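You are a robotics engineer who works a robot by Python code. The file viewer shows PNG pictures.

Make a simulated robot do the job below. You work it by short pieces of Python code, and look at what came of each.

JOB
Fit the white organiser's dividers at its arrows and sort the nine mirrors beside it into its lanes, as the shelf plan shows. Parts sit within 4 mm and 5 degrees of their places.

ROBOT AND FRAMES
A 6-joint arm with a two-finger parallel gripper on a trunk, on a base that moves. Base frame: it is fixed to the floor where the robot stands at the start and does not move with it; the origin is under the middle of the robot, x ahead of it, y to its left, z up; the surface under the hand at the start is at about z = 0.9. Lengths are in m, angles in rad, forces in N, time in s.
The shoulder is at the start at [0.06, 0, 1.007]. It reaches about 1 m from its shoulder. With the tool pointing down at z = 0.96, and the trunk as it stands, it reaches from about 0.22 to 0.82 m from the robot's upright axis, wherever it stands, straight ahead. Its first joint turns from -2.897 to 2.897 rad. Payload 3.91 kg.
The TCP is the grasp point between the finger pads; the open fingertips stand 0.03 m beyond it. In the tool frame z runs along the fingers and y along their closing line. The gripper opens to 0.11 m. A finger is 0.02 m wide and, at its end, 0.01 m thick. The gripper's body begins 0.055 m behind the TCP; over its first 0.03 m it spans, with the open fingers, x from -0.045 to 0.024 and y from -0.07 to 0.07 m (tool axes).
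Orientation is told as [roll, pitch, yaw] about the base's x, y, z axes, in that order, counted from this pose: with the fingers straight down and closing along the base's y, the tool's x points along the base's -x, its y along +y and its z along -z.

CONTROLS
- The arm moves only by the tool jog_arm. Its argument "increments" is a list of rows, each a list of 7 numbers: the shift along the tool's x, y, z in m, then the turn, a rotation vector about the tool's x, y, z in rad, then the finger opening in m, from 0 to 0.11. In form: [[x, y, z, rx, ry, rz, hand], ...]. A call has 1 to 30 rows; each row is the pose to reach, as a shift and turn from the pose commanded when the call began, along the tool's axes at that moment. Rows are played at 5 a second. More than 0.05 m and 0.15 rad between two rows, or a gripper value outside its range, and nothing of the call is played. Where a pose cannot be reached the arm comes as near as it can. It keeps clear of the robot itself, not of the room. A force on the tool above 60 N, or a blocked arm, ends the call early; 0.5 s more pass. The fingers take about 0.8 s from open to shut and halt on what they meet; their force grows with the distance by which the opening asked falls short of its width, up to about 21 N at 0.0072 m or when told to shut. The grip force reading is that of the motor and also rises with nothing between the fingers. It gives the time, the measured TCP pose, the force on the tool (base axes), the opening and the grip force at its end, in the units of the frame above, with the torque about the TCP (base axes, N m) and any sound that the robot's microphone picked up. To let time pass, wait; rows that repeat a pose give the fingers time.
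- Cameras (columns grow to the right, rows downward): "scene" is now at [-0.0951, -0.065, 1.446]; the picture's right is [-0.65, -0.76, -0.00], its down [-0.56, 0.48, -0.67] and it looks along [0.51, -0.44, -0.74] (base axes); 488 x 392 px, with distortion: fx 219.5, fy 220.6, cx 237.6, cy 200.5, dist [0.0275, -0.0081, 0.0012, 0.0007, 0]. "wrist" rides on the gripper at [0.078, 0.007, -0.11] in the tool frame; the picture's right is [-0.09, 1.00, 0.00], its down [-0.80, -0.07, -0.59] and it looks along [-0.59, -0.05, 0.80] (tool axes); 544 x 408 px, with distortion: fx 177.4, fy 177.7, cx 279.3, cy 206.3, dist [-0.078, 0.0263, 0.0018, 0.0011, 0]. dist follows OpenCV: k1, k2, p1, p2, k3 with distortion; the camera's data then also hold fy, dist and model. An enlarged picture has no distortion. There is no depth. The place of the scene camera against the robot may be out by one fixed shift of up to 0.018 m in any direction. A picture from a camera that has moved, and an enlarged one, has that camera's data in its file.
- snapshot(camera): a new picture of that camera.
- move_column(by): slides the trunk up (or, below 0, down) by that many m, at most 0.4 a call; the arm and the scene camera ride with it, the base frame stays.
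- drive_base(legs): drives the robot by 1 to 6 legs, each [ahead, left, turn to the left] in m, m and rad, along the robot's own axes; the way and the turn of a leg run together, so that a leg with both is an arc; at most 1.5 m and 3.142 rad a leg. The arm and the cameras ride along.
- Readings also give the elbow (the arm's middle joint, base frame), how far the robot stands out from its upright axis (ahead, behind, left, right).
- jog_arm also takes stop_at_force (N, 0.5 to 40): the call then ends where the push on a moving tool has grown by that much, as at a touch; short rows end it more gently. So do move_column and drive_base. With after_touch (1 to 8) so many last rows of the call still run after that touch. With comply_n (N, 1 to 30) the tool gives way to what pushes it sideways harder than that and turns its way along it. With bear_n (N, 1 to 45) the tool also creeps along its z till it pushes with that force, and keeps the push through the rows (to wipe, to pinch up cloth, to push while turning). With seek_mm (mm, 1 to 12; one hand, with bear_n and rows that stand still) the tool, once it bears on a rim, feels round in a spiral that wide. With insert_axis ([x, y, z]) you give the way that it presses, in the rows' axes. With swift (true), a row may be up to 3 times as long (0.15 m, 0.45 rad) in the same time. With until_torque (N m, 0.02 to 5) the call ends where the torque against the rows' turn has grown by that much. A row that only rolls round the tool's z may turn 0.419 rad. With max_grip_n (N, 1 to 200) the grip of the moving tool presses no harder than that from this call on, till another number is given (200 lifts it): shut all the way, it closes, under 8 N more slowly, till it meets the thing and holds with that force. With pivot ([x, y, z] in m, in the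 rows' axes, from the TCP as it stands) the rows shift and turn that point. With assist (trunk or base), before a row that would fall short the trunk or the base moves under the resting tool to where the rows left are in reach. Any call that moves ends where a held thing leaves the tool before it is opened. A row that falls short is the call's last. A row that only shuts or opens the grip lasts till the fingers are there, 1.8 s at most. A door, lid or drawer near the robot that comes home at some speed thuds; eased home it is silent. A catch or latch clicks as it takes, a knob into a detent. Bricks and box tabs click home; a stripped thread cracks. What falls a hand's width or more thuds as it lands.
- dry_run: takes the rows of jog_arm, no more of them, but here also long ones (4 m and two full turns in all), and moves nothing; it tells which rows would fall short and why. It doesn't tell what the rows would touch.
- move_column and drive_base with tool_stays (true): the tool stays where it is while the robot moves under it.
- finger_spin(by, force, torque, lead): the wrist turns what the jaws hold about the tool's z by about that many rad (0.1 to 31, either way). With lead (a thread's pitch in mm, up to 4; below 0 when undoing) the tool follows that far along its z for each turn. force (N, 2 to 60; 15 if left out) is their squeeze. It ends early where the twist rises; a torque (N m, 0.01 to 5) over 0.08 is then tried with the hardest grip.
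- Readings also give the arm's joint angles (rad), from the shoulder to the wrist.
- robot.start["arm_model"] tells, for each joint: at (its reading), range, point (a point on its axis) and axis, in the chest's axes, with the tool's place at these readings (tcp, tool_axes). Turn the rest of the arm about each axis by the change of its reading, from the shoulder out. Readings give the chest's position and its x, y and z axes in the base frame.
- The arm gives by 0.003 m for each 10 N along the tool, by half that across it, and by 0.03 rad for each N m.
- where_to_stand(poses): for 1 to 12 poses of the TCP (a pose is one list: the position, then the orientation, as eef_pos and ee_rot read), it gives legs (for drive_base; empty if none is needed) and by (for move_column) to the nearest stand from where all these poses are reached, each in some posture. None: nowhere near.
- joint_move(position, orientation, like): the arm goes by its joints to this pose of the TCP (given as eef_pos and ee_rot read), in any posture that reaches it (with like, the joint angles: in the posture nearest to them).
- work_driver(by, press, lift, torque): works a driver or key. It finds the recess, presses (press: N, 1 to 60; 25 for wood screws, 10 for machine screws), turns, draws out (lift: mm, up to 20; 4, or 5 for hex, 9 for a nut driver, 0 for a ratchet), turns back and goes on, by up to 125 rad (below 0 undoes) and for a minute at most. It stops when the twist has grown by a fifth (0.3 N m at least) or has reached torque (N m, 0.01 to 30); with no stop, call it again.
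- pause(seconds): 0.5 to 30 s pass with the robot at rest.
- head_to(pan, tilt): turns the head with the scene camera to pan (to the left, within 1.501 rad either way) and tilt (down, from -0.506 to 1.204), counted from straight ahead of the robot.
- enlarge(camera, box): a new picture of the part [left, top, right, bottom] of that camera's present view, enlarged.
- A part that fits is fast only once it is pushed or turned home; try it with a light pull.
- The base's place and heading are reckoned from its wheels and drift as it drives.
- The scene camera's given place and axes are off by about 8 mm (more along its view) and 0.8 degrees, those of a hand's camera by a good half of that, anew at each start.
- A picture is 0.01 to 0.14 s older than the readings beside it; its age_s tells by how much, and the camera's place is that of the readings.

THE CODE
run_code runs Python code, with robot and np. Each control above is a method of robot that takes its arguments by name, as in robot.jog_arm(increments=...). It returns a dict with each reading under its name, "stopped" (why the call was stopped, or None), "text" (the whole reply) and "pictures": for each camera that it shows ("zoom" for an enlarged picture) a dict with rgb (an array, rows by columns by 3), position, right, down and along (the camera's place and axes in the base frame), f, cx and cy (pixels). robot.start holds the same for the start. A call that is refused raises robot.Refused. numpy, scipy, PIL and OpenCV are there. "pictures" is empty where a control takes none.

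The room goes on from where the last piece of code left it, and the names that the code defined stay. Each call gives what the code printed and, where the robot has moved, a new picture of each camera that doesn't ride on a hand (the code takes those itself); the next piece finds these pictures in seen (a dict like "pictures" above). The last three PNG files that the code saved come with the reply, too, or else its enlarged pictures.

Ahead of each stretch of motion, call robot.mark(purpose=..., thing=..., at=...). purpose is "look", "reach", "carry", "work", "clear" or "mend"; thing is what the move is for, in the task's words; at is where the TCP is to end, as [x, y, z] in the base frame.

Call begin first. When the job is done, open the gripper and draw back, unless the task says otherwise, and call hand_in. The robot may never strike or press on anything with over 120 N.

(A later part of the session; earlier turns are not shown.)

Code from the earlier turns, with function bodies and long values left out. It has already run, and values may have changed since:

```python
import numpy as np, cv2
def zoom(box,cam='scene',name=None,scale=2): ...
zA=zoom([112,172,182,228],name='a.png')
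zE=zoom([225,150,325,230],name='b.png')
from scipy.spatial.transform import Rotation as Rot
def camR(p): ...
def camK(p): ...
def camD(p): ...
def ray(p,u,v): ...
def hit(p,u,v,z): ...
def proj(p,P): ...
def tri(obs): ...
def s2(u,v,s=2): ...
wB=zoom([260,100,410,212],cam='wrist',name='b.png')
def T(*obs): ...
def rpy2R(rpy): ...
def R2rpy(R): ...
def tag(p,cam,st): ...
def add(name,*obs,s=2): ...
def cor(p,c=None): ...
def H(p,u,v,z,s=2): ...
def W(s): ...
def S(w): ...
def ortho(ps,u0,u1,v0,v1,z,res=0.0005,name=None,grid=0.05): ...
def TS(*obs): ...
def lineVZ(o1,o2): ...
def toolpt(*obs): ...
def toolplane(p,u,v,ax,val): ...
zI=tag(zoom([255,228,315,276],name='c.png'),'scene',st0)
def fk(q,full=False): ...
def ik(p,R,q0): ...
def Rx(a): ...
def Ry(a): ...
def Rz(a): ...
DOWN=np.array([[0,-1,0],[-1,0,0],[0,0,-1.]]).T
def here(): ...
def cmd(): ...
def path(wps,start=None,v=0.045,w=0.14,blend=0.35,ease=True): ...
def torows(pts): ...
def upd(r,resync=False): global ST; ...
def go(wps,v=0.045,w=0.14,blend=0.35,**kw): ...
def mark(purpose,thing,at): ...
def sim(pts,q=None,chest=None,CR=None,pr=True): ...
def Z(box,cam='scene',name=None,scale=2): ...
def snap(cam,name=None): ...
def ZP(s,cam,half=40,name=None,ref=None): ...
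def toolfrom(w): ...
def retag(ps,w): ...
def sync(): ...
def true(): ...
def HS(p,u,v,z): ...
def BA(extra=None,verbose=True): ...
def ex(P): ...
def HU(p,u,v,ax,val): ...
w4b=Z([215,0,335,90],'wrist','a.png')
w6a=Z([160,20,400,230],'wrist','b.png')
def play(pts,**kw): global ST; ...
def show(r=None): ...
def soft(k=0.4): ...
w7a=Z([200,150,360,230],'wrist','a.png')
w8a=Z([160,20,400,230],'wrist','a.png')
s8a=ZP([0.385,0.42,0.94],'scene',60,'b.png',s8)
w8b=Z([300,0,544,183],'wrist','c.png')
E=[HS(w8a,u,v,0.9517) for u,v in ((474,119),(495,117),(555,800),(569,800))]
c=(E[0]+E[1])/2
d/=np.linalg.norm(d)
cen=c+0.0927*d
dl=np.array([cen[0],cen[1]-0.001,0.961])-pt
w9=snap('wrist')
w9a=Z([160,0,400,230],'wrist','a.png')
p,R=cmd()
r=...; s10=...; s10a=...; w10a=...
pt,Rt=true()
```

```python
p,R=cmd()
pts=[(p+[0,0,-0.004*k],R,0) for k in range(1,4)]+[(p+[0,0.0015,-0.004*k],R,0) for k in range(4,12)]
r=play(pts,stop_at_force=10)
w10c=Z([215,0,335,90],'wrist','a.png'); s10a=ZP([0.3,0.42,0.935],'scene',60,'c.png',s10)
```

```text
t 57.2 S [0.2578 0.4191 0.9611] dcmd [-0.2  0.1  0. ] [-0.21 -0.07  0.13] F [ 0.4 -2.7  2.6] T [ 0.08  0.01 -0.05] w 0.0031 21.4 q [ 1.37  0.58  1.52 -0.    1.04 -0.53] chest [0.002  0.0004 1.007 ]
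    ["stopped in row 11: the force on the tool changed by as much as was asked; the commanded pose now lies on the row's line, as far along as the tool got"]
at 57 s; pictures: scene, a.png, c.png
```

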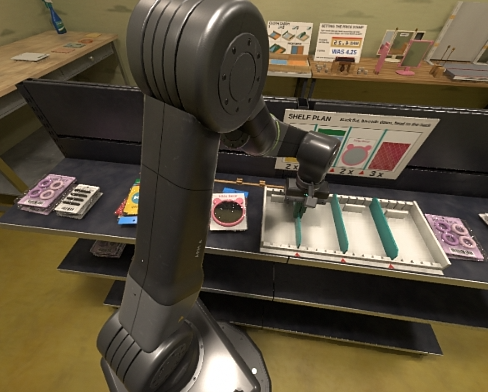

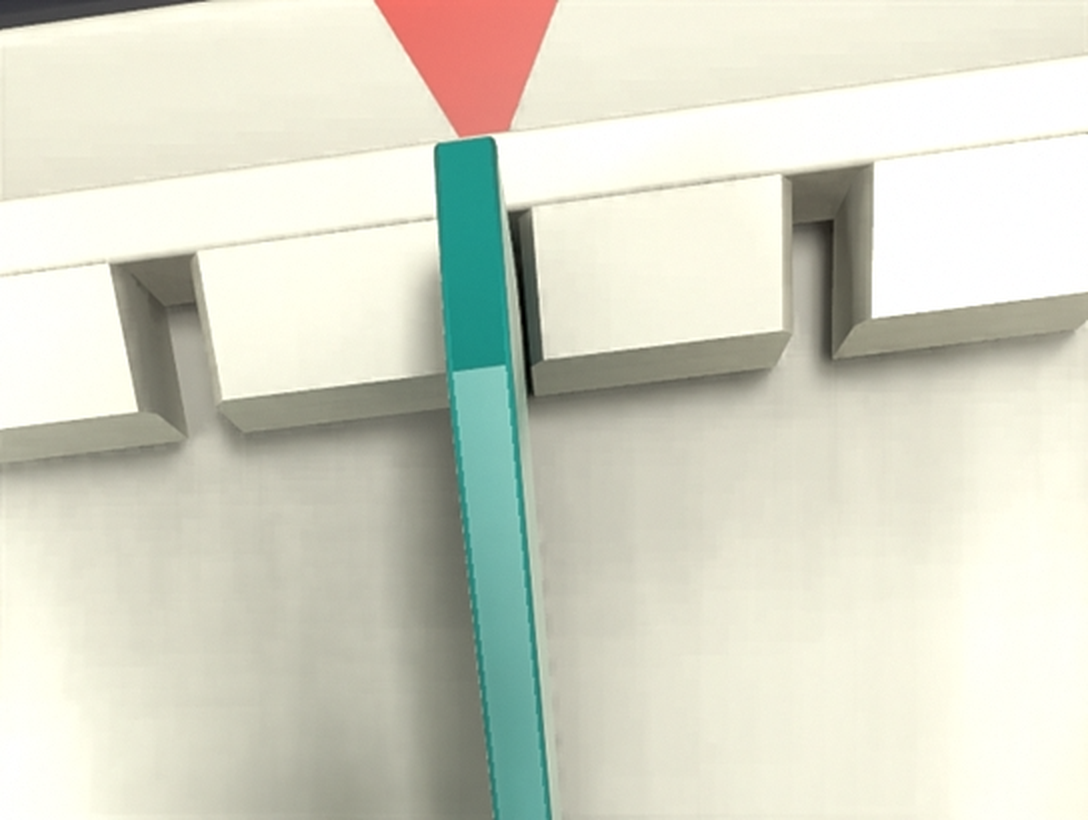

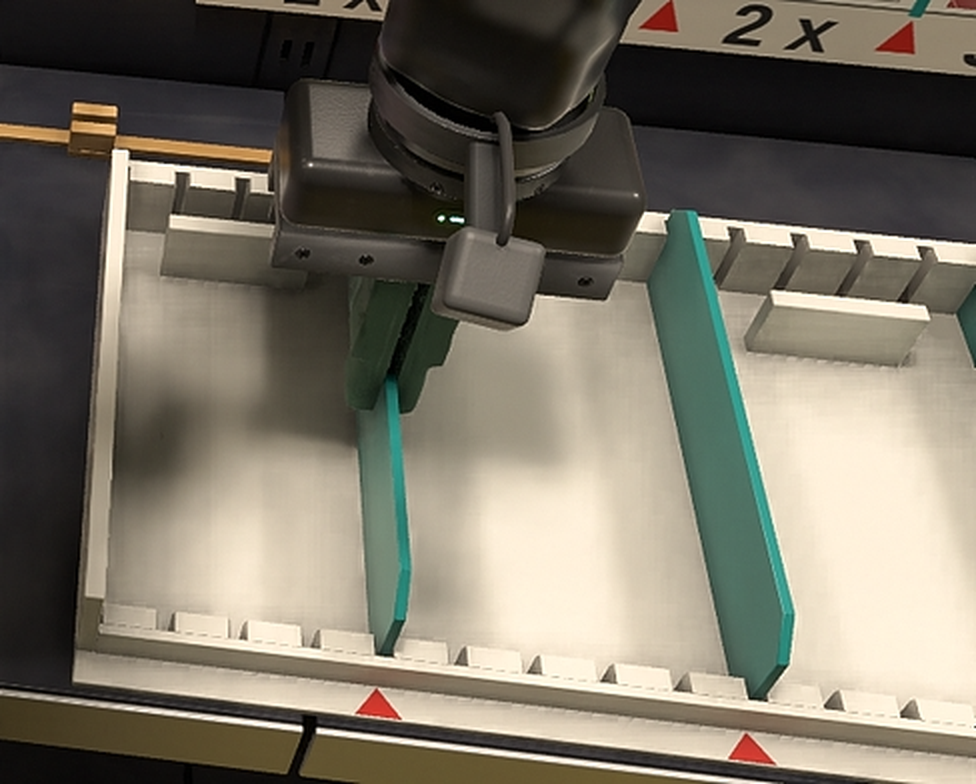

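```python
print('eye',TS((zA,450,355),(w8b,510,704),(wB,538,551)))
print('hole',TS((zA,307,677),(w8b,928,640),(wB,736,364)))
print('latch in R',TS((zA,484,232),(w9a,924,660)),'L',TS((zA,393,237),(w9a,920,724)))
print('hdr',TS((zA,527,615),(w8b,945,445)),TS((zA,120,631),(w8b,783,818)))
print('redA2 BR',TS((zA,762,226),(w8b,256,487)),'BL',TS((zA,369,157),(w8a,749,703)))
print('A3 hdr',TS((zA,776,105),(w8a,614,437)),TS((zA,763,170),(w8a,701,419)),'A3 body',TS((zA,738,173),(w8a,727,418)),TS((zA,585,646),(w8b,874,404)))
print('rack top',TS((s8a,217,152),(w7a,940,533)))
ortho([zA],-0.33,-0.16,0.31,0.56,0.925,0.00025,'a.png',0.01);
ortho([w8a,w8b],-0.33,-0.16,0.31,0.56,0.925,0.00025,'b.png',0.01);
print('rail',TS((zI,540,474),(w10a,750,83)),TS((zI,568,478),(w10a,703,85)),lineVZ((zI,700,494),(w10a,600,78)))
print('strip front',TS((zI,738,462),(w10a,416,161)),TS((zI,644,450),(w10a,582,139)))
print('shelf seam back',TS((s8a,50,77),(w6a,306,257)))
print('left wall',HS(zI,148,221,0.938),HS(zI,108,218,0.938),HS(zE,410,358,0.938))
```

```text
eye (array([-0.2407,  0.4354,  0.9241]), array([0.5, 0.9, 0.5]))
hole (array([-0.2358,  0.3433,  0.9198]), array([0.7, 1. , 0.4]))
latch in R (array([-0.2487,  0.475 ,  0.9255]), array([0., 0.])) L (array([-0.2702,  0.4704,  0.9256]), array([0.4, 0.4]))
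hdr (array([-0.1948,  0.366 ,  0.9202]), array([0.9, 0.9])) (array([-0.282 ,  0.3501,  0.9197]), array([0.5, 0.5]))
redA2 BR (array([-0.189 ,  0.4991,  0.9119]), array([0.8, 0.8])) BL (array([-0.2975,  0.5105,  0.9105]), array([0.9, 0.9]))
A3 hdr (array([-0.2063,  0.5537,  0.9016]), array([0.8, 0.8])) (array([-0.2029,  0.5293,  0.9012]), array([0.4, 0.4])) A3 body (array([-0.204 ,  0.5224,  0.9063]), array([1.4, 1.4])) (array([-0.1876,  0.37  ,  0.9053]), array([0.5, 0.5]))
rack top (array([0.3069, 0.5641, 0.9061]), array([4.8, 4.8]))
rail (array([0.2325, 0.2934, 0.8975]), array([0.4, 0.4])) (array([0.2371, 0.2931, 0.8977]), array([0.5, 0.5])) [0.2921 0.899 ]
strip front (array([0.2654, 0.2967, 0.9035]), array([0.4, 0.4])) (array([0.2493, 0.2968, 0.9037]), array([0.4, 0.4]))
shelf seam back (array([0.234 , 0.6195, 0.8985]), array([1.4, 1.4]))
left wall [0.1595 0.3098 0.938 ] [0.1527 0.3095 0.938 ] [0.1608 0.529  0.938 ]
at 57 s; pictures: a.png, b.png
```

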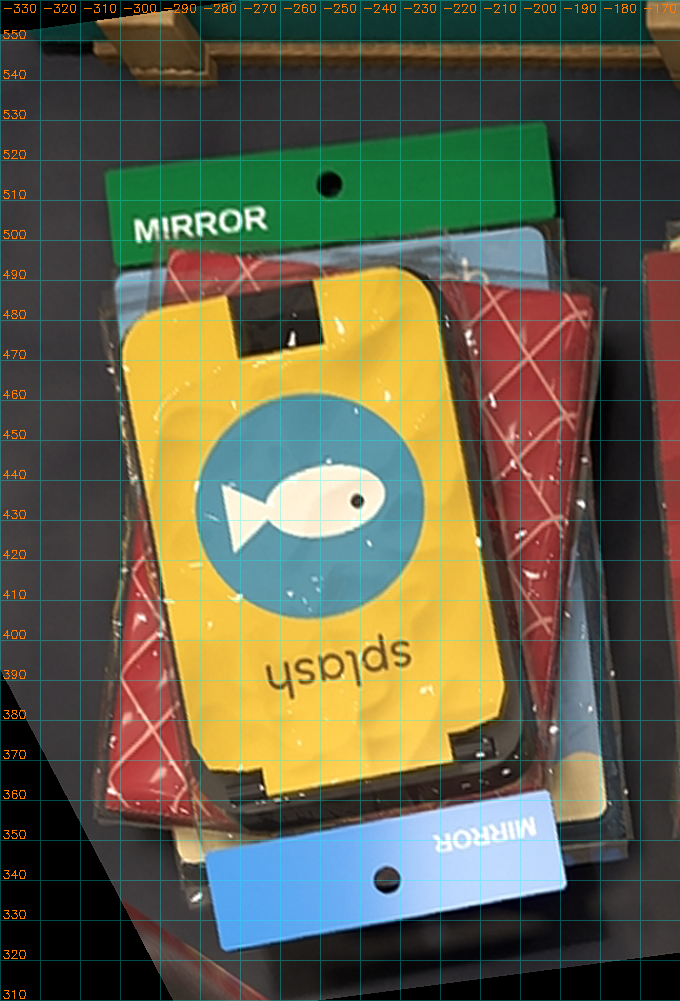

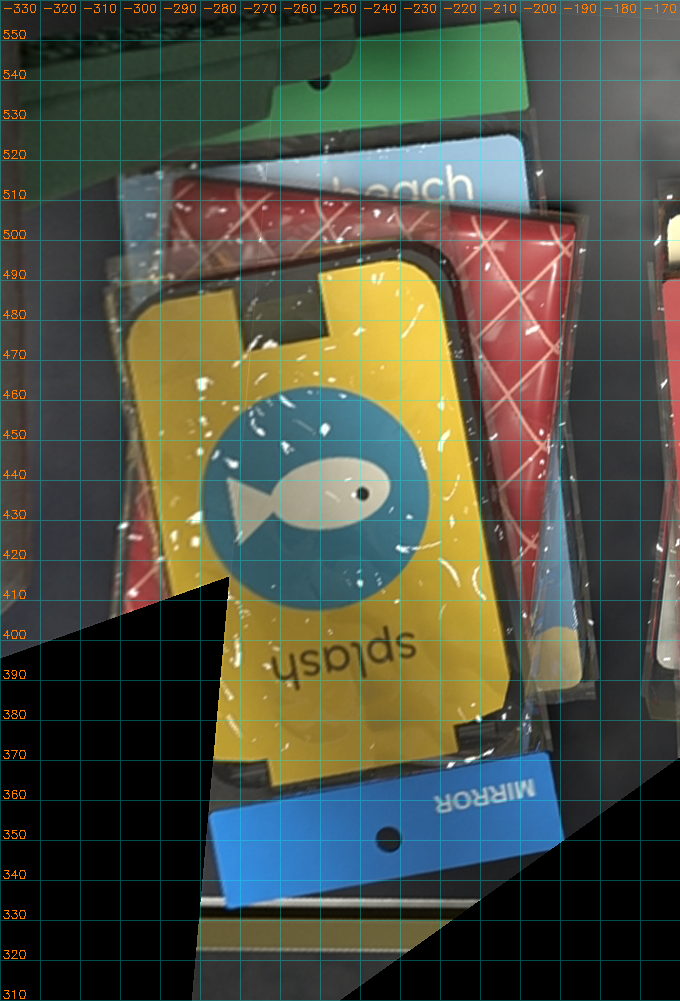

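```python
p,R=cmd()
mark('clear','divider',p+[0,0,0.05])
r=play([(p,R,0.025)])
RA=Rz(10.4)@DOWN
mark('reach','splash mirror',[-0.2587,0.469,0.946])
r=go([(p+[0,0,0.055],R,0.03),([-0.23,0.466,1.01],RA,0.104),([-0.2577,0.469,0.97],RA,0.104,0.5)])
w11=snap('wrist'); w11a=Z([130,0,430,230],'wrist','a.png')
ortho([w11a],-0.33,-0.16,0.37,0.56,0.925,0.00025,'b.png',0.01);
```

```text
t 58.0 S [0.2572 0.4192 0.9613] dcmd [-0.8  0.2  0.2] [-0.31 -0.1   0.1 ] F [ 0.2 -1.4  0.6] T [-0.   -0.05 -0.03] w 0.0252 0.0 q [ 1.37  0.58  1.52 -0.    1.04 -0.53] chest [0.0021 0.0007 1.007 ]
t 62.5 S [-0.2577  0.4698  0.9725] dcmd [-0.   0.8  2.5] [-0.4  -0.26 -0.06] F [-0.3 -0.5 -0.8] T [ 0.03 -0.04  0.06] w 0.105 0.1 q [0.24 0.56 1.52 0.   1.06 0.42] chest [-0.0013  0.0011  1.0064]
at 63 s; pictures: scene, a.png, b.png
```

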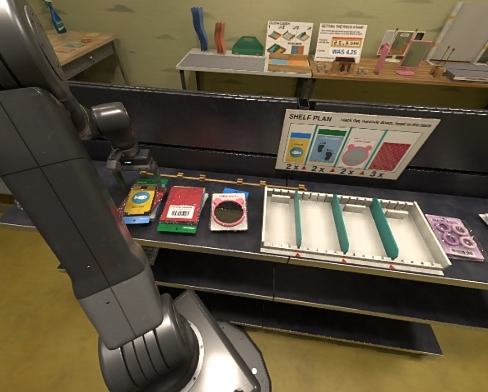

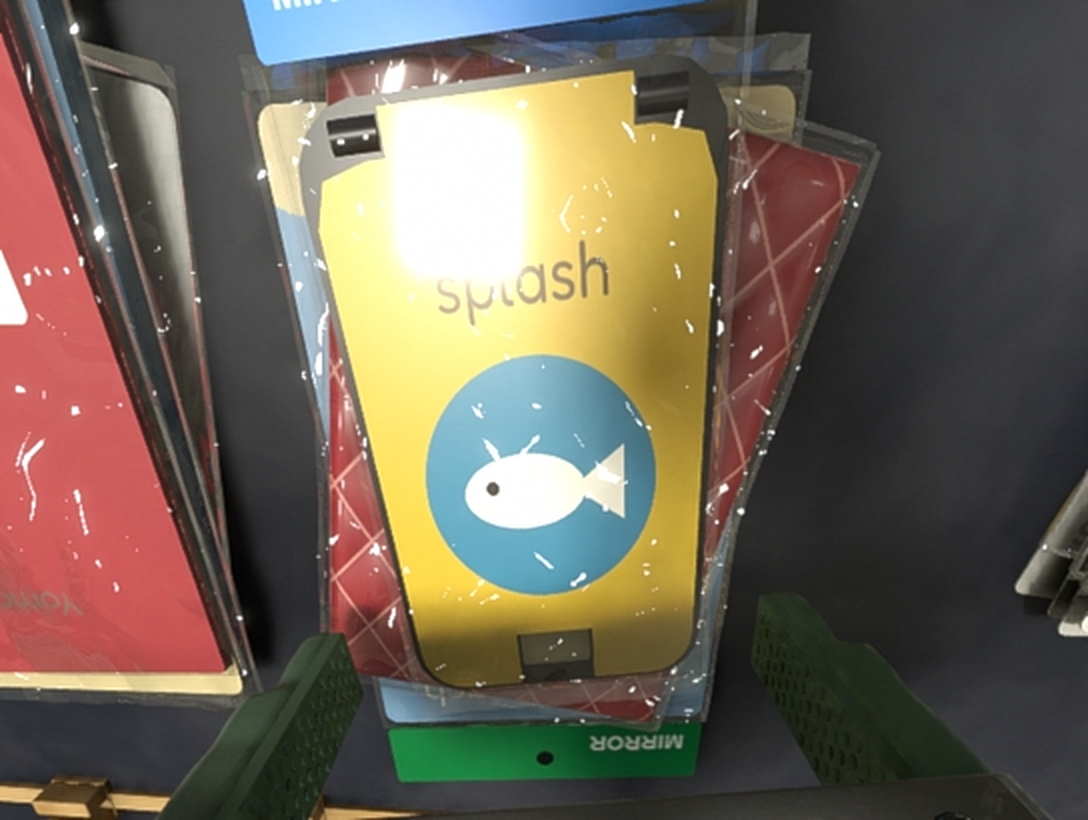

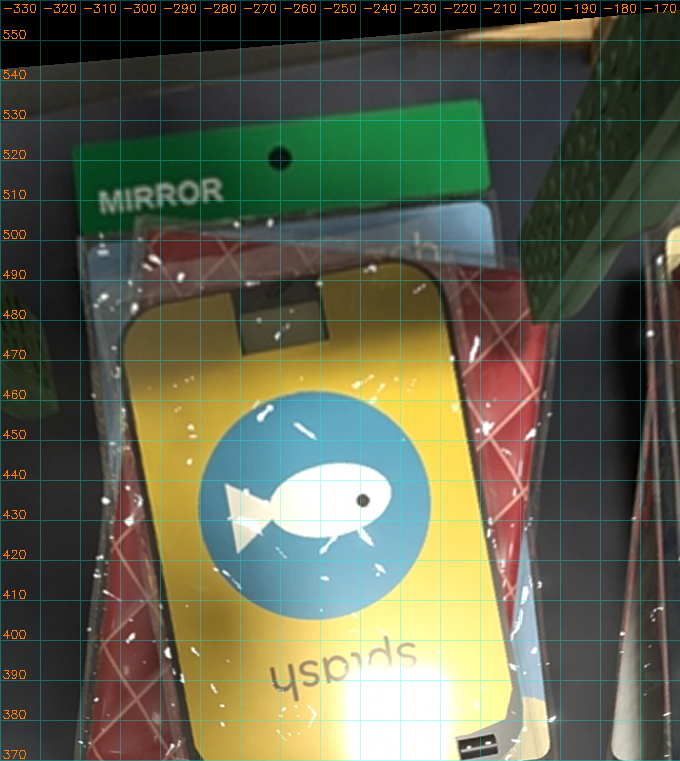

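```python
p,R=cmd(); R=Rx(0.3)@R
p2=p+[0,-0.0005,-0.0258]
r=go([(p2,R,0.104)],v=0.015,stop_at_force=4)
p2,R=cmd()
r=play([(p2,R,0.07)])
wg=snap('wrist'); wga=Z([130,0,430,230],'wrist','a.png')
mark('carry','splash mirror to lane 1',[0.208,0.297,0.953])
r=go([(p2+[0,0,0.05],R,0.07)],v=0.02)
wgb=Z([130,0,430,230],'wrist','b.png')
```

```text
t 64.3 S [-0.2578  0.4704  0.9478] dcmd [-0.1  1.9 -0. ] [-0.07 -0.38 -0.08] F [ 0.4 -1.   0.5] T [ 0.   -0.01  0.03] w 0.105 0.0 q [ 0.24  0.59  1.56 -0.    1.    0.42] chest [-0.0014  0.0011  1.0063]
    ["stopped in row 3: the force on the tool changed by as much as was asked; the commanded pose now lies on the row's line, as far along as the tool got"]
t 65.0 S [-0.2582  0.4705  0.9482] dcmd [-0.5  1.9  0.3] [-0.11 -0.37 -0.08] F [-0.1 -0.   0.3] T [0.03 0.01 0.  ] w 0.0853 21.4 q [ 0.24  0.59  1.55 -0.    1.    0.42] chest [-0.0014  0.0011  1.0064]
t 66.4 S [-0.2576  0.4708  0.9973] dcmd [ 0.1  2.3 -0.5] [-0.14 -0.36 -0.12] F [-0.3 -0.  -0.2] T [ 0.01 -0.01  0.02] w 0.0852 21.0 q [ 0.24  0.52  1.5  -0.    1.12  0.42] chest [-0.0014  0.0011  1.0064]
at 66 s; pictures: scene, a.png, b.png
```

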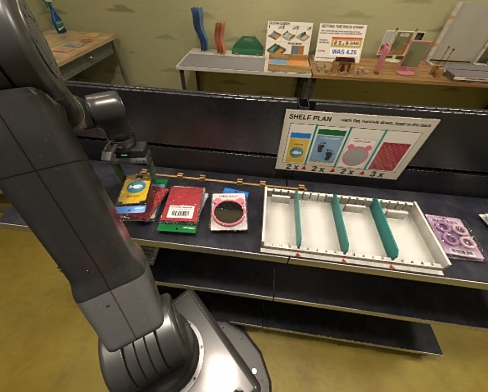

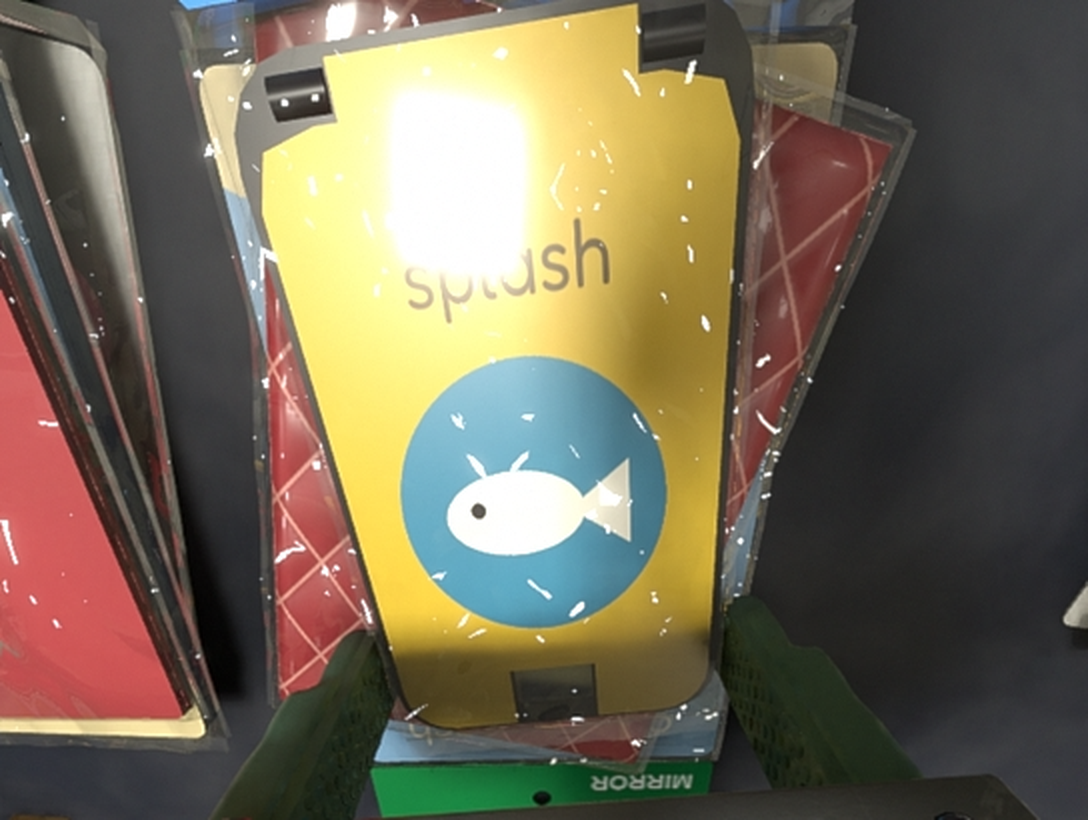

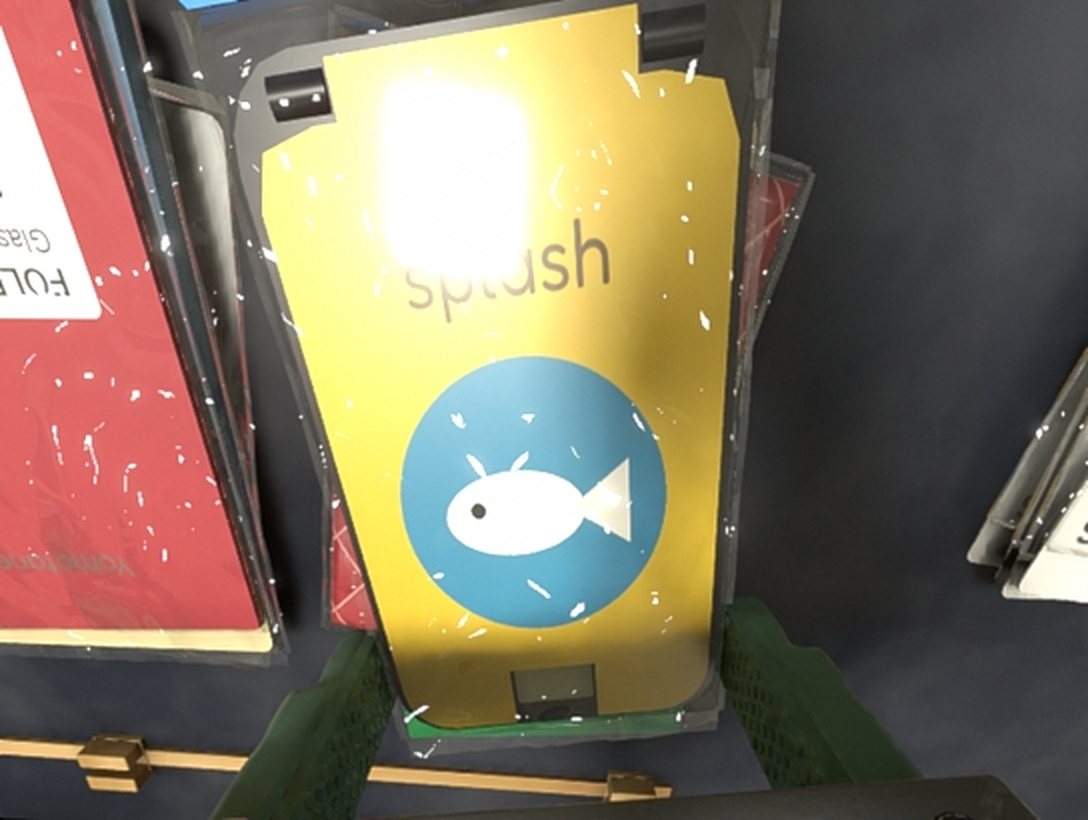

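```python
def attip(t,R,off=(0,0,0.03)): return np.array(t,float)-R@np.array(off,float)
soft(0.3)
RP=Rx(-8)@Rz(-180.5)@DOWN
pts=path([([-0.10,0.42,1.03],Rz(-55)@DOWN,0.07),([0.08,0.35,1.04],Rz(-120)@DOWN,0.07),(attip([0.204,0.295,0.995],RP),RP,0.07),(attip([0.207,0.293,0.975],RP),RP,0.07,0.3)],w=0.145); sim(pts)
print(robot.dry_run(increments=torows(pts))['text'])
r=play(pts)
w12=snap('wrist','a.png'); s12=snap('scene'); s12a=ZP([0.208,0.39,0.95],'scene',60,'b.png',s12)
```

```text
n 26 min [ 0.25  0.17  1.52 -0.08  1.11  0.47  0.  ] max [1.39 0.5  1.83 0.   1.21 2.63 0.  ] step [0.07 0.03 0.04 0.01 0.03 0.11 0.  ]
would fall short: row 23, 24, 25, 26 (row 23: joint 6 at its end (1 is at the shoulder); short by 0.004 m and 0.75 rad; another posture of the arm reaches the last pose; with assist the robot looks for a place from which the rows are in reach)
t 72.7 S [0.2056 0.298  1.0039] dcmd [-1.4  0.8 -0.8] [-0.05  0.24  0.14] F [-0.4  0.2  0. ] T [-0.02  0.02 -0.01] w 0.0852 21.2 q [ 1.38  0.32  1.79 -0.08  1.15  2.64] chest [0.0009 0.0009 1.0069]
at 73 s; pictures: scene, a.png, b.png
```

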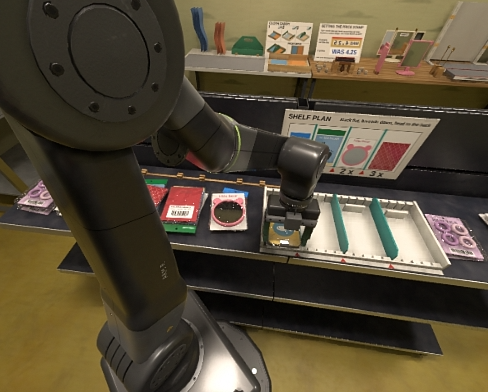

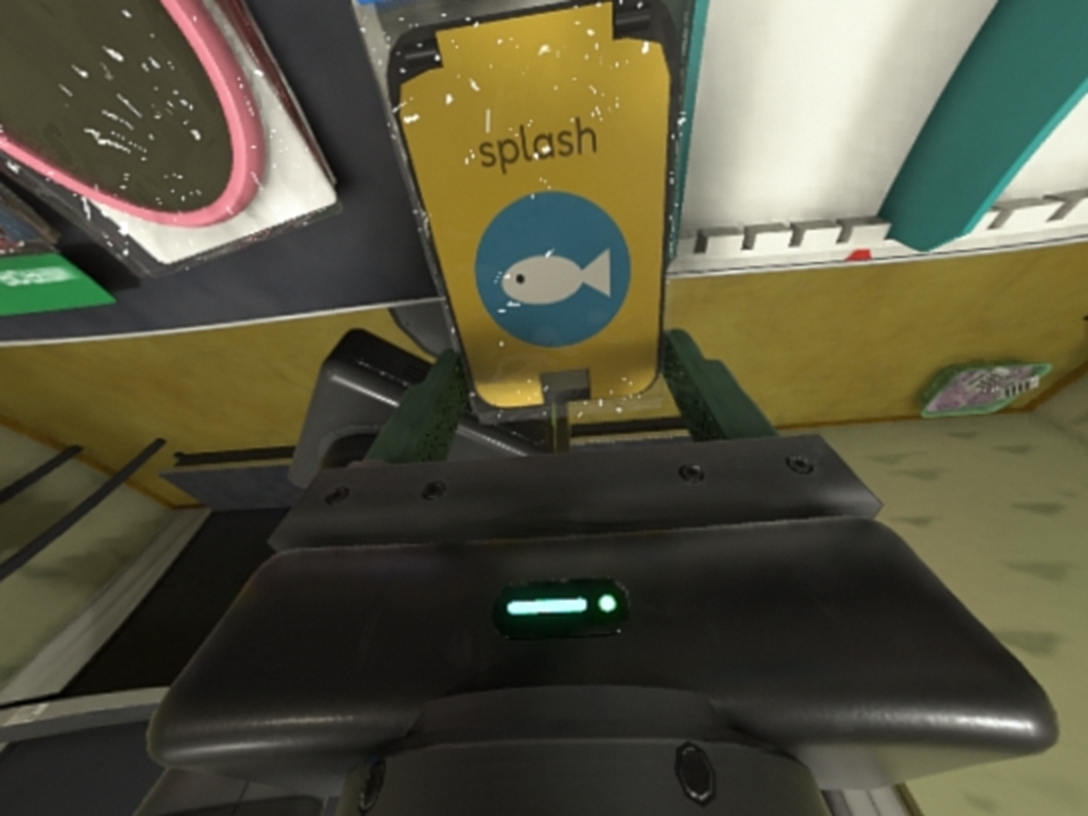

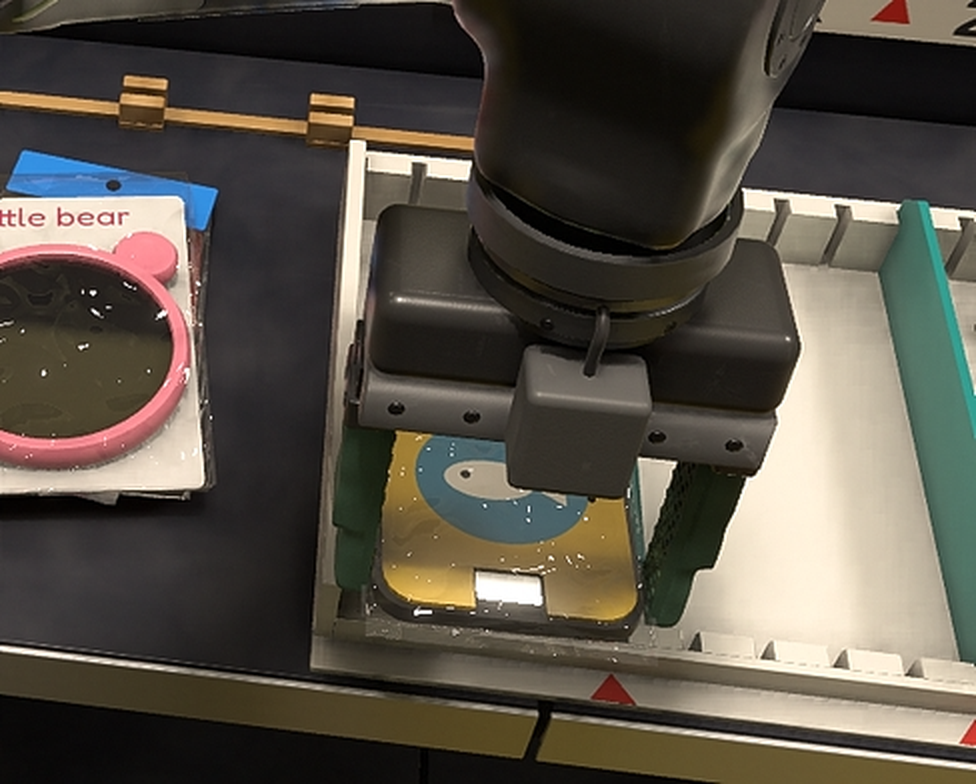

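```python
def torows(pts):
    p0,Q=cmd(); rows=[]; prev=np.zeros(3)
    for p,R,g in pts:
        rv=Rot.from_matrix(Q.T@R).as_rotvec(); n=np.linalg.norm(rv)
        if n>1:
            alt=rv*(1-2*np.pi/n)
            if np.linalg.norm(alt-prev)<np.linalg.norm(rv-prev): rv=alt
        prev=rv; rows.append([*map(float,Q.T@(p-p0)),*map(float,rv),float(g)])
    return rows
print('floor',[HS(w12,u,v,0) for u,v in ((925,400),(1000,365),(600,425),(200,455),(160,440),(800,425))])
ortho([w12],0.13,0.40,0.26,0.40,0.918,0.00025,'a.png',0.01);
print(HS(s12a,508,572,0.9815),HS(s12a,383,560,0.9815),HS(s12a,636,575,0.9815),HS(s12a,397,435,0.974),HS(s12a,628,500,0.977))
w12b=Z([100,0,440,150],'wrist','b.png')
```

```text
floor [array([ 1.7706, -0.7936,  0.    ]), array([ 1.9515, -0.6162,  0.    ]), array([ 0.2955, -0.7914,  0.    ]), array([-1.7495, -0.7833,  0.    ]), array([-1.8481, -0.6533,  0.    ]), array([ 1.2412, -0.8994,  0.    ])]
[0.2078 0.2937 0.9815] [0.1684 0.293  0.9815] [0.2481 0.2978 0.9815] [0.1727 0.3486 0.974 ] [0.2487 0.3297 0.977 ]
at 73 s; pictures: a.png, b.png
```

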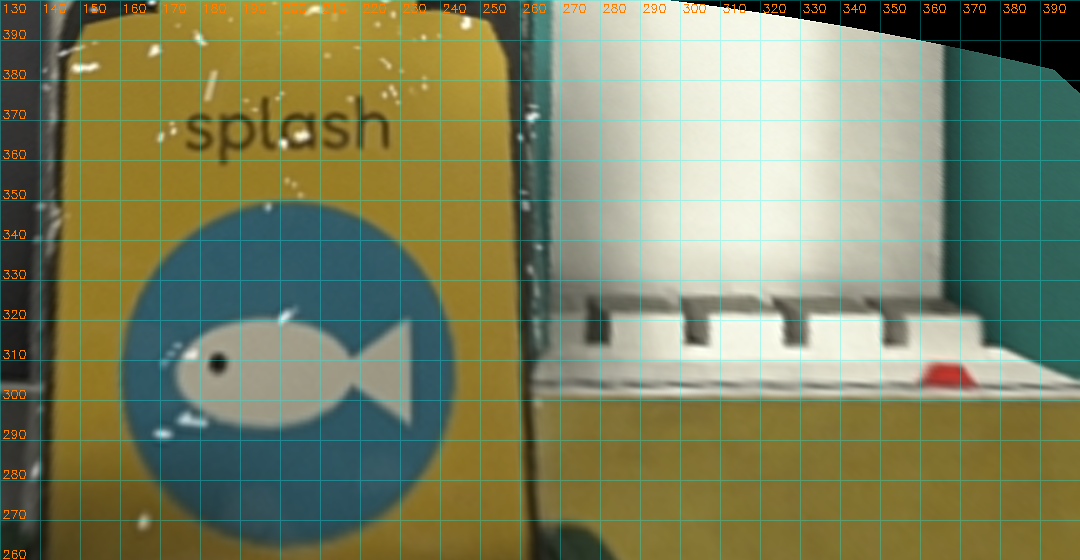

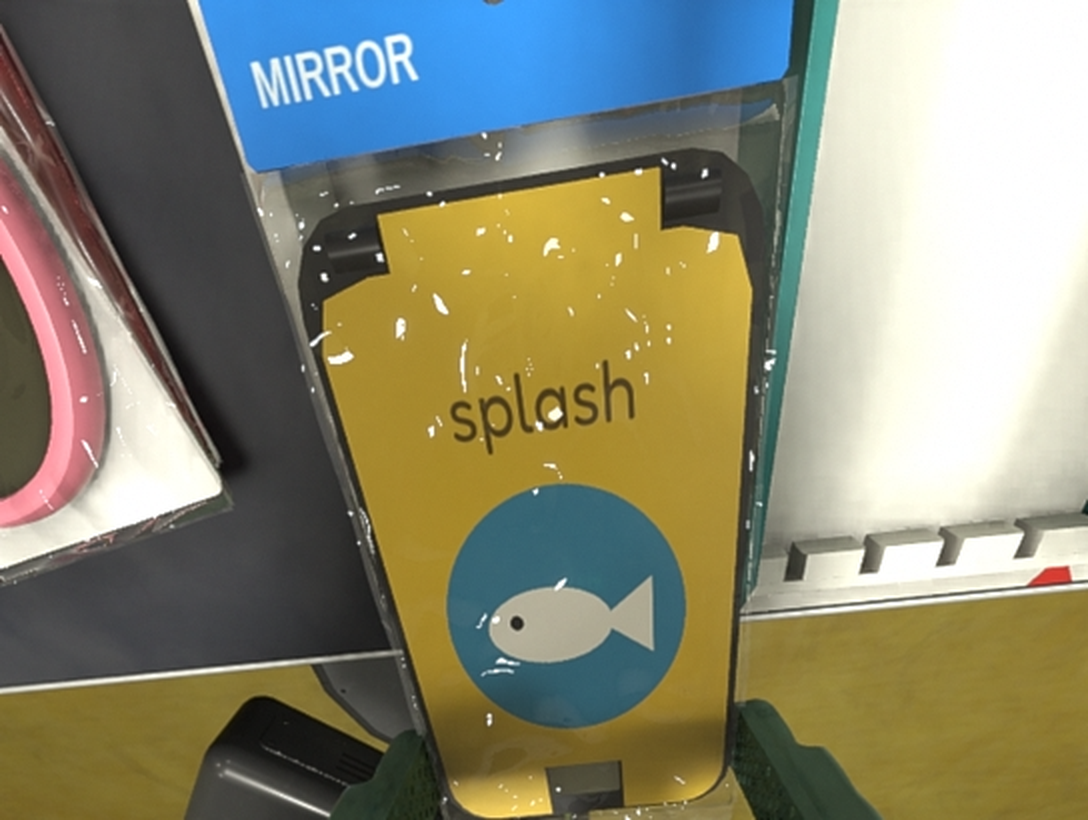

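```python
hl,hr=HS(w12b,254,170,0.9615),HS(w12b,786,76,0.9615); wl=HS(w12b,190,0,0.938); dr=HS(w12b,806,76,0.9518)
print(hl,hr,wl,dr)
gl=hl[0]-(wl[0]+0.0065); gr=dr[0]-hr[0]; print(gl,gr)
du=(gr-gl)/2; assert abs(du)<0.004
p,R=cmd()
r=go([(p+[du*0.7,-0.001,-0.02],R,0.07),(p+[du*0.7,-0.001,-0.058],R,0.07)],v=0.01,stop_at_force=3)
s12b=ZP([0.208,0.36,0.93],'scene',60,'b.png',s12); w12c=Z([100,0,440,150],'wrist','a.png')
```

```text
[0.1606 0.4084 0.9615] [0.2483 0.4093 0.9615] [0.151  0.4306 0.938 ] [0.2542 0.4105 0.9518]
0.0031141851280169774 0.005901453194790407
t 75.7 S [0.2067 0.2963 0.9527] dcmd [-1.3  0.1  0. ] [-0.19  0.15  0.12] F [ 0.5  0.7 -1.5] T [-0.    0.01  0.01] w 0.0852 21.5 q [ 1.39  0.41  1.86 -0.09  0.99  2.65] chest [0.0012 0.001  1.0068]
    ["stopped in row 7: the force on the tool changed by as much as was asked; the commanded pose now lies on the row's line, as far along as the tool got"]
at 76 s; pictures: scene, b.png, a.png
```

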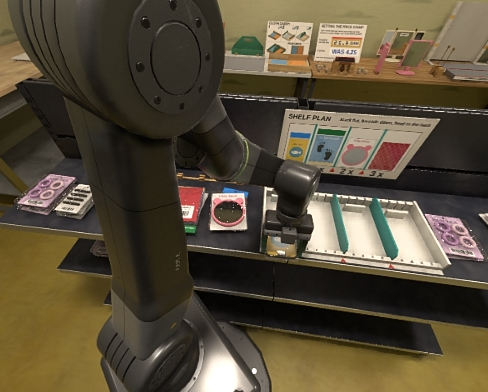

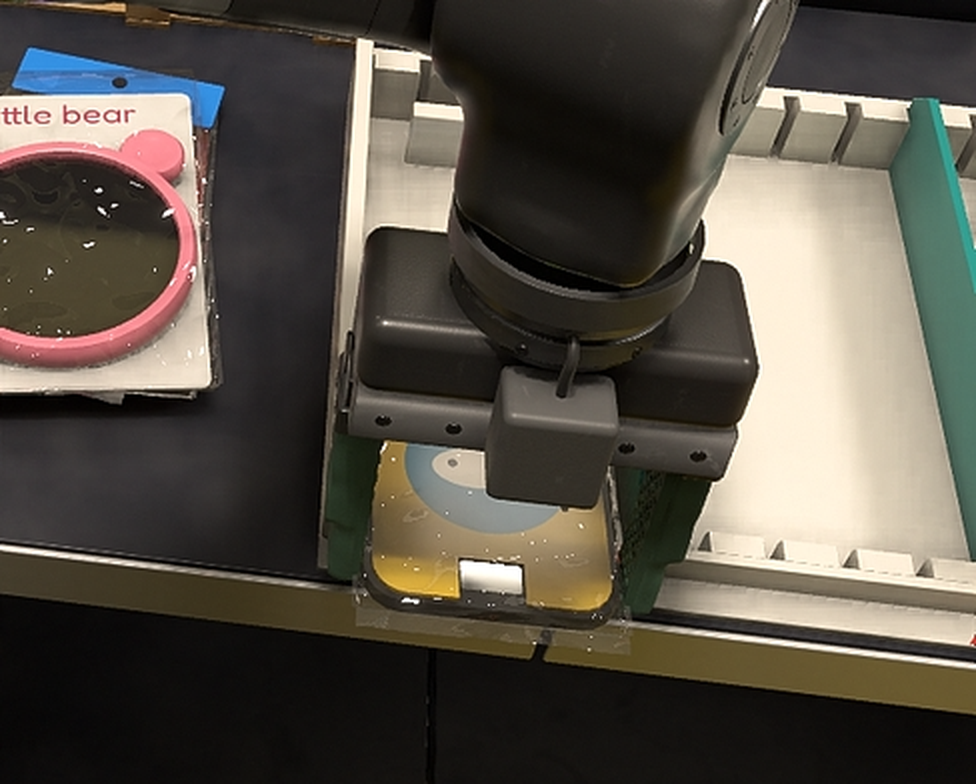

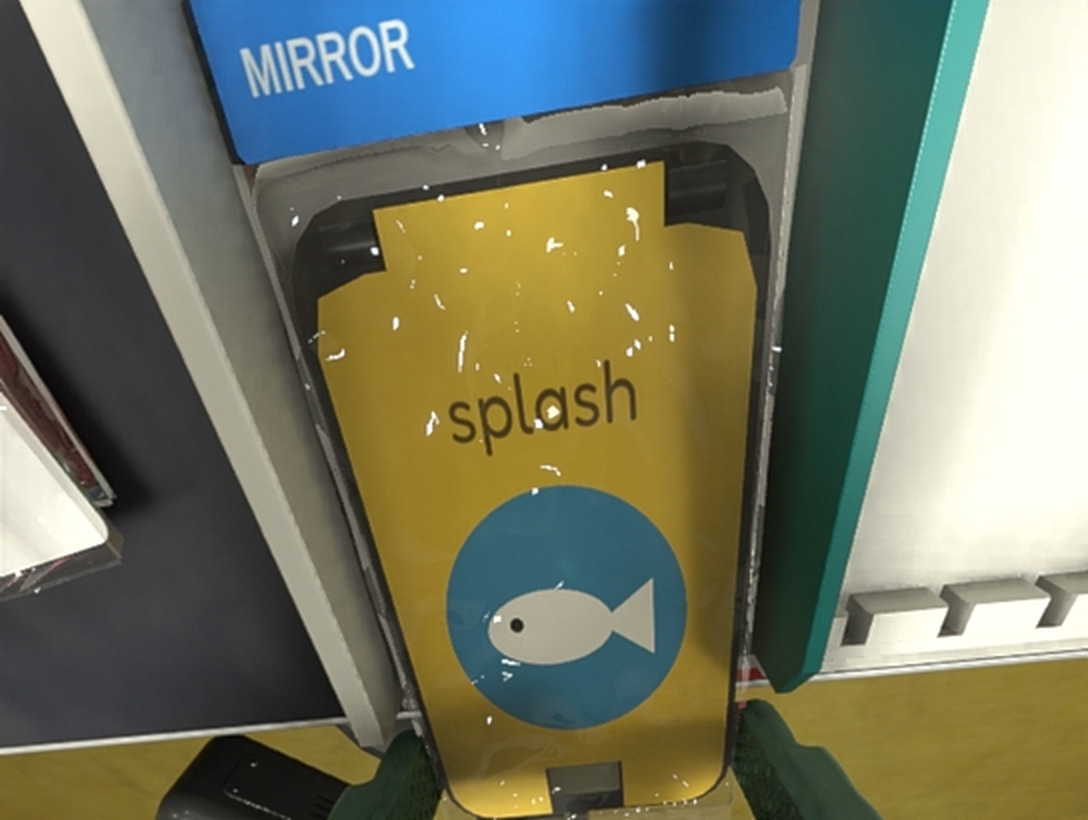

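```python
p,R=cmd()
mark('clear','splash mirror',p+[0,-0.048,0])
r=play([(p+[0,0,-0.0005],R,0.1)])
RV=Rz(-180.5)@DOWN
r=go([([0.208,0.247,0.952],RV,0.1)],v=0.025)
r=play([(np.array([0.208,0.247,0.952]),RV,0.03)])
s12b=ZP([0.208,0.36,0.93],'scene',60,'b.png',s12); w12c=Z([130,0,430,230],'wrist','a.png')
```

```text
t 76.4 S [0.2065 0.2966 0.9523] dcmd [-1.5  0.4  0.1] [-0.22  0.21  0.12] F [-0.2 -0.2  0.8] T [ 0.01 -0.02  0.  ] w 0.1003 0.1 q [ 1.39  0.41  1.86 -0.09  1.    2.65] chest [0.0011 0.0009 1.0069]
t 77.4 S [0.2073 0.2463 0.9494] dcmd [-0.7 -0.7 -2.6] [-0.14  0.05  0.21] F [-0.4 -0.4  0.5] T [0.03 0.02 0.  ] w 0.1003 0.1 q [ 1.52  0.3   1.99 -0.    0.85  2.47] chest [0.001  0.0003 1.0069]
t 78.5 S [0.2076 0.2462 0.9511] dcmd [-0.4 -0.8 -0.9] [-0.28  0.12  0.16] F [-0.5  0.3 -0.1] T [0.01 0.   0.01] w 0.0304 0.0 q [ 1.52  0.31  1.99 -0.    0.85  2.47] chest [0.001  0.0007 1.0069]
at 79 s; pictures: scene, b.png, a.png
```

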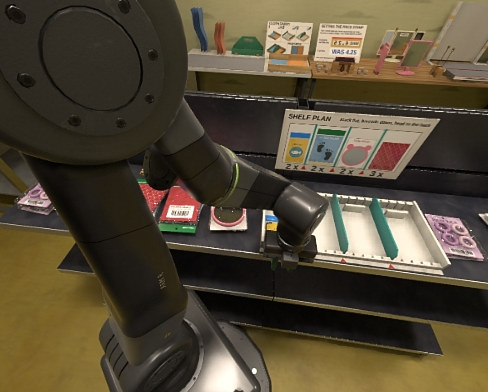

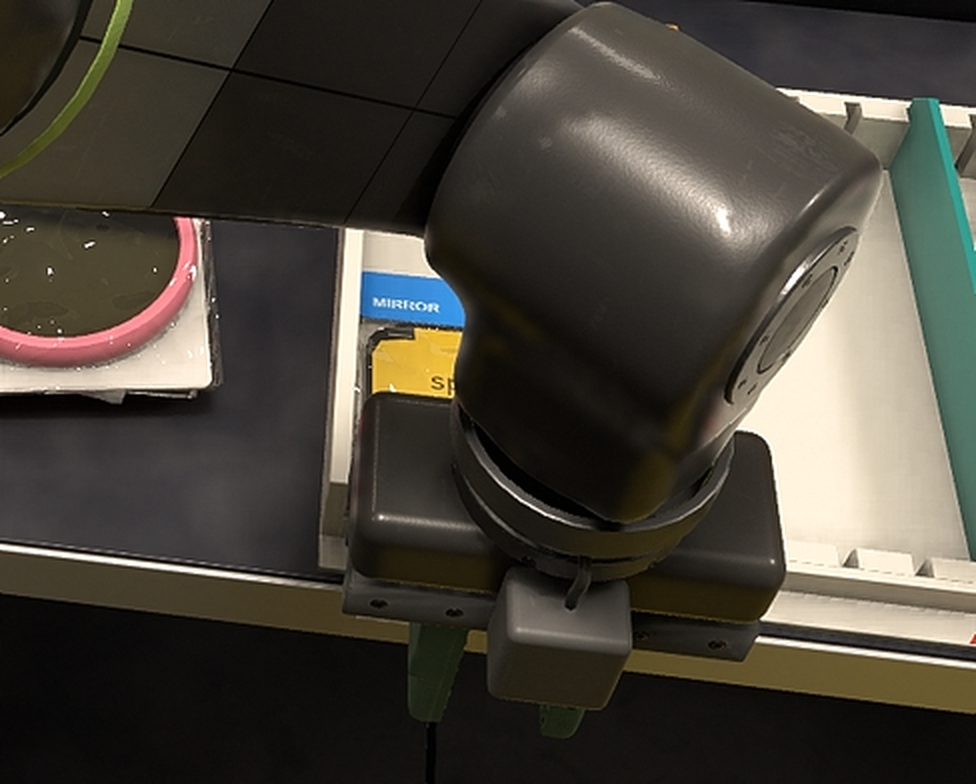

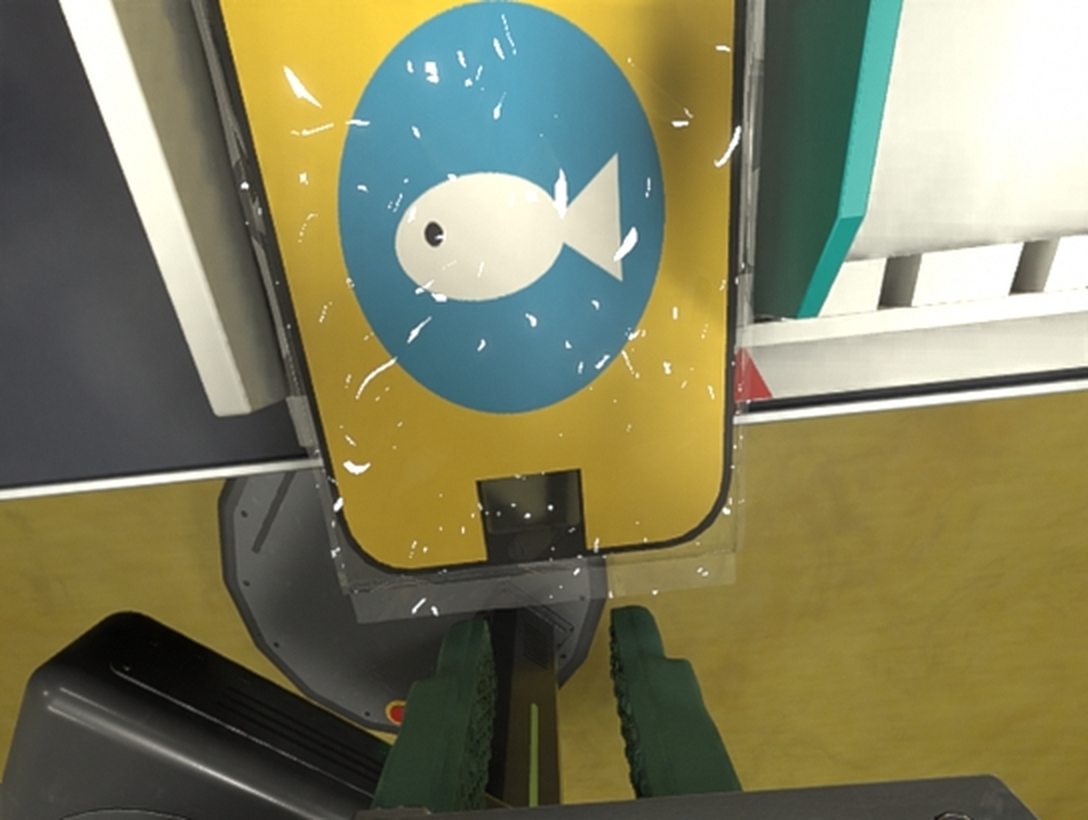

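```python
p,R=cmd()
mark('work','slide the splash mirror into lane 1',p+[0.001,0.068,0])
r=go([(p+[0.0005,0.045,0],R,0.03)],v=0.015)
r=go([(p+[0.001,0.068,0],R,0.03)],v=0.005,stop_at_force=4)
w12c=Z([130,0,430,230],'wrist','a.png')
```

```text
t 79.9 S [0.2077 0.2925 0.952 ] dcmd [-0.8  0.5 -0. ] [-0.35  0.18  0.29] F [ 0.7 -0.4 -0.2] T [ 0.   -0.03 -0.01] w 0.0304 0.0 q [ 1.44  0.36  1.9  -0.    0.88  2.55] chest [0.0011 0.0009 1.0069]
t 81.4 S [0.208  0.3157 0.9516] dcmd [-1.   0.7 -0.4] [-0.3   0.14  0.1 ] F [ 1.1 -1.2  0.3] T [-0.04  0.03  0.01] w 0.0304 0.0 q [ 1.4   0.4   1.86 -0.    0.89  2.58] chest [0.0012 0.001  1.0069]
at 81 s; pictures: scene, a.png
```

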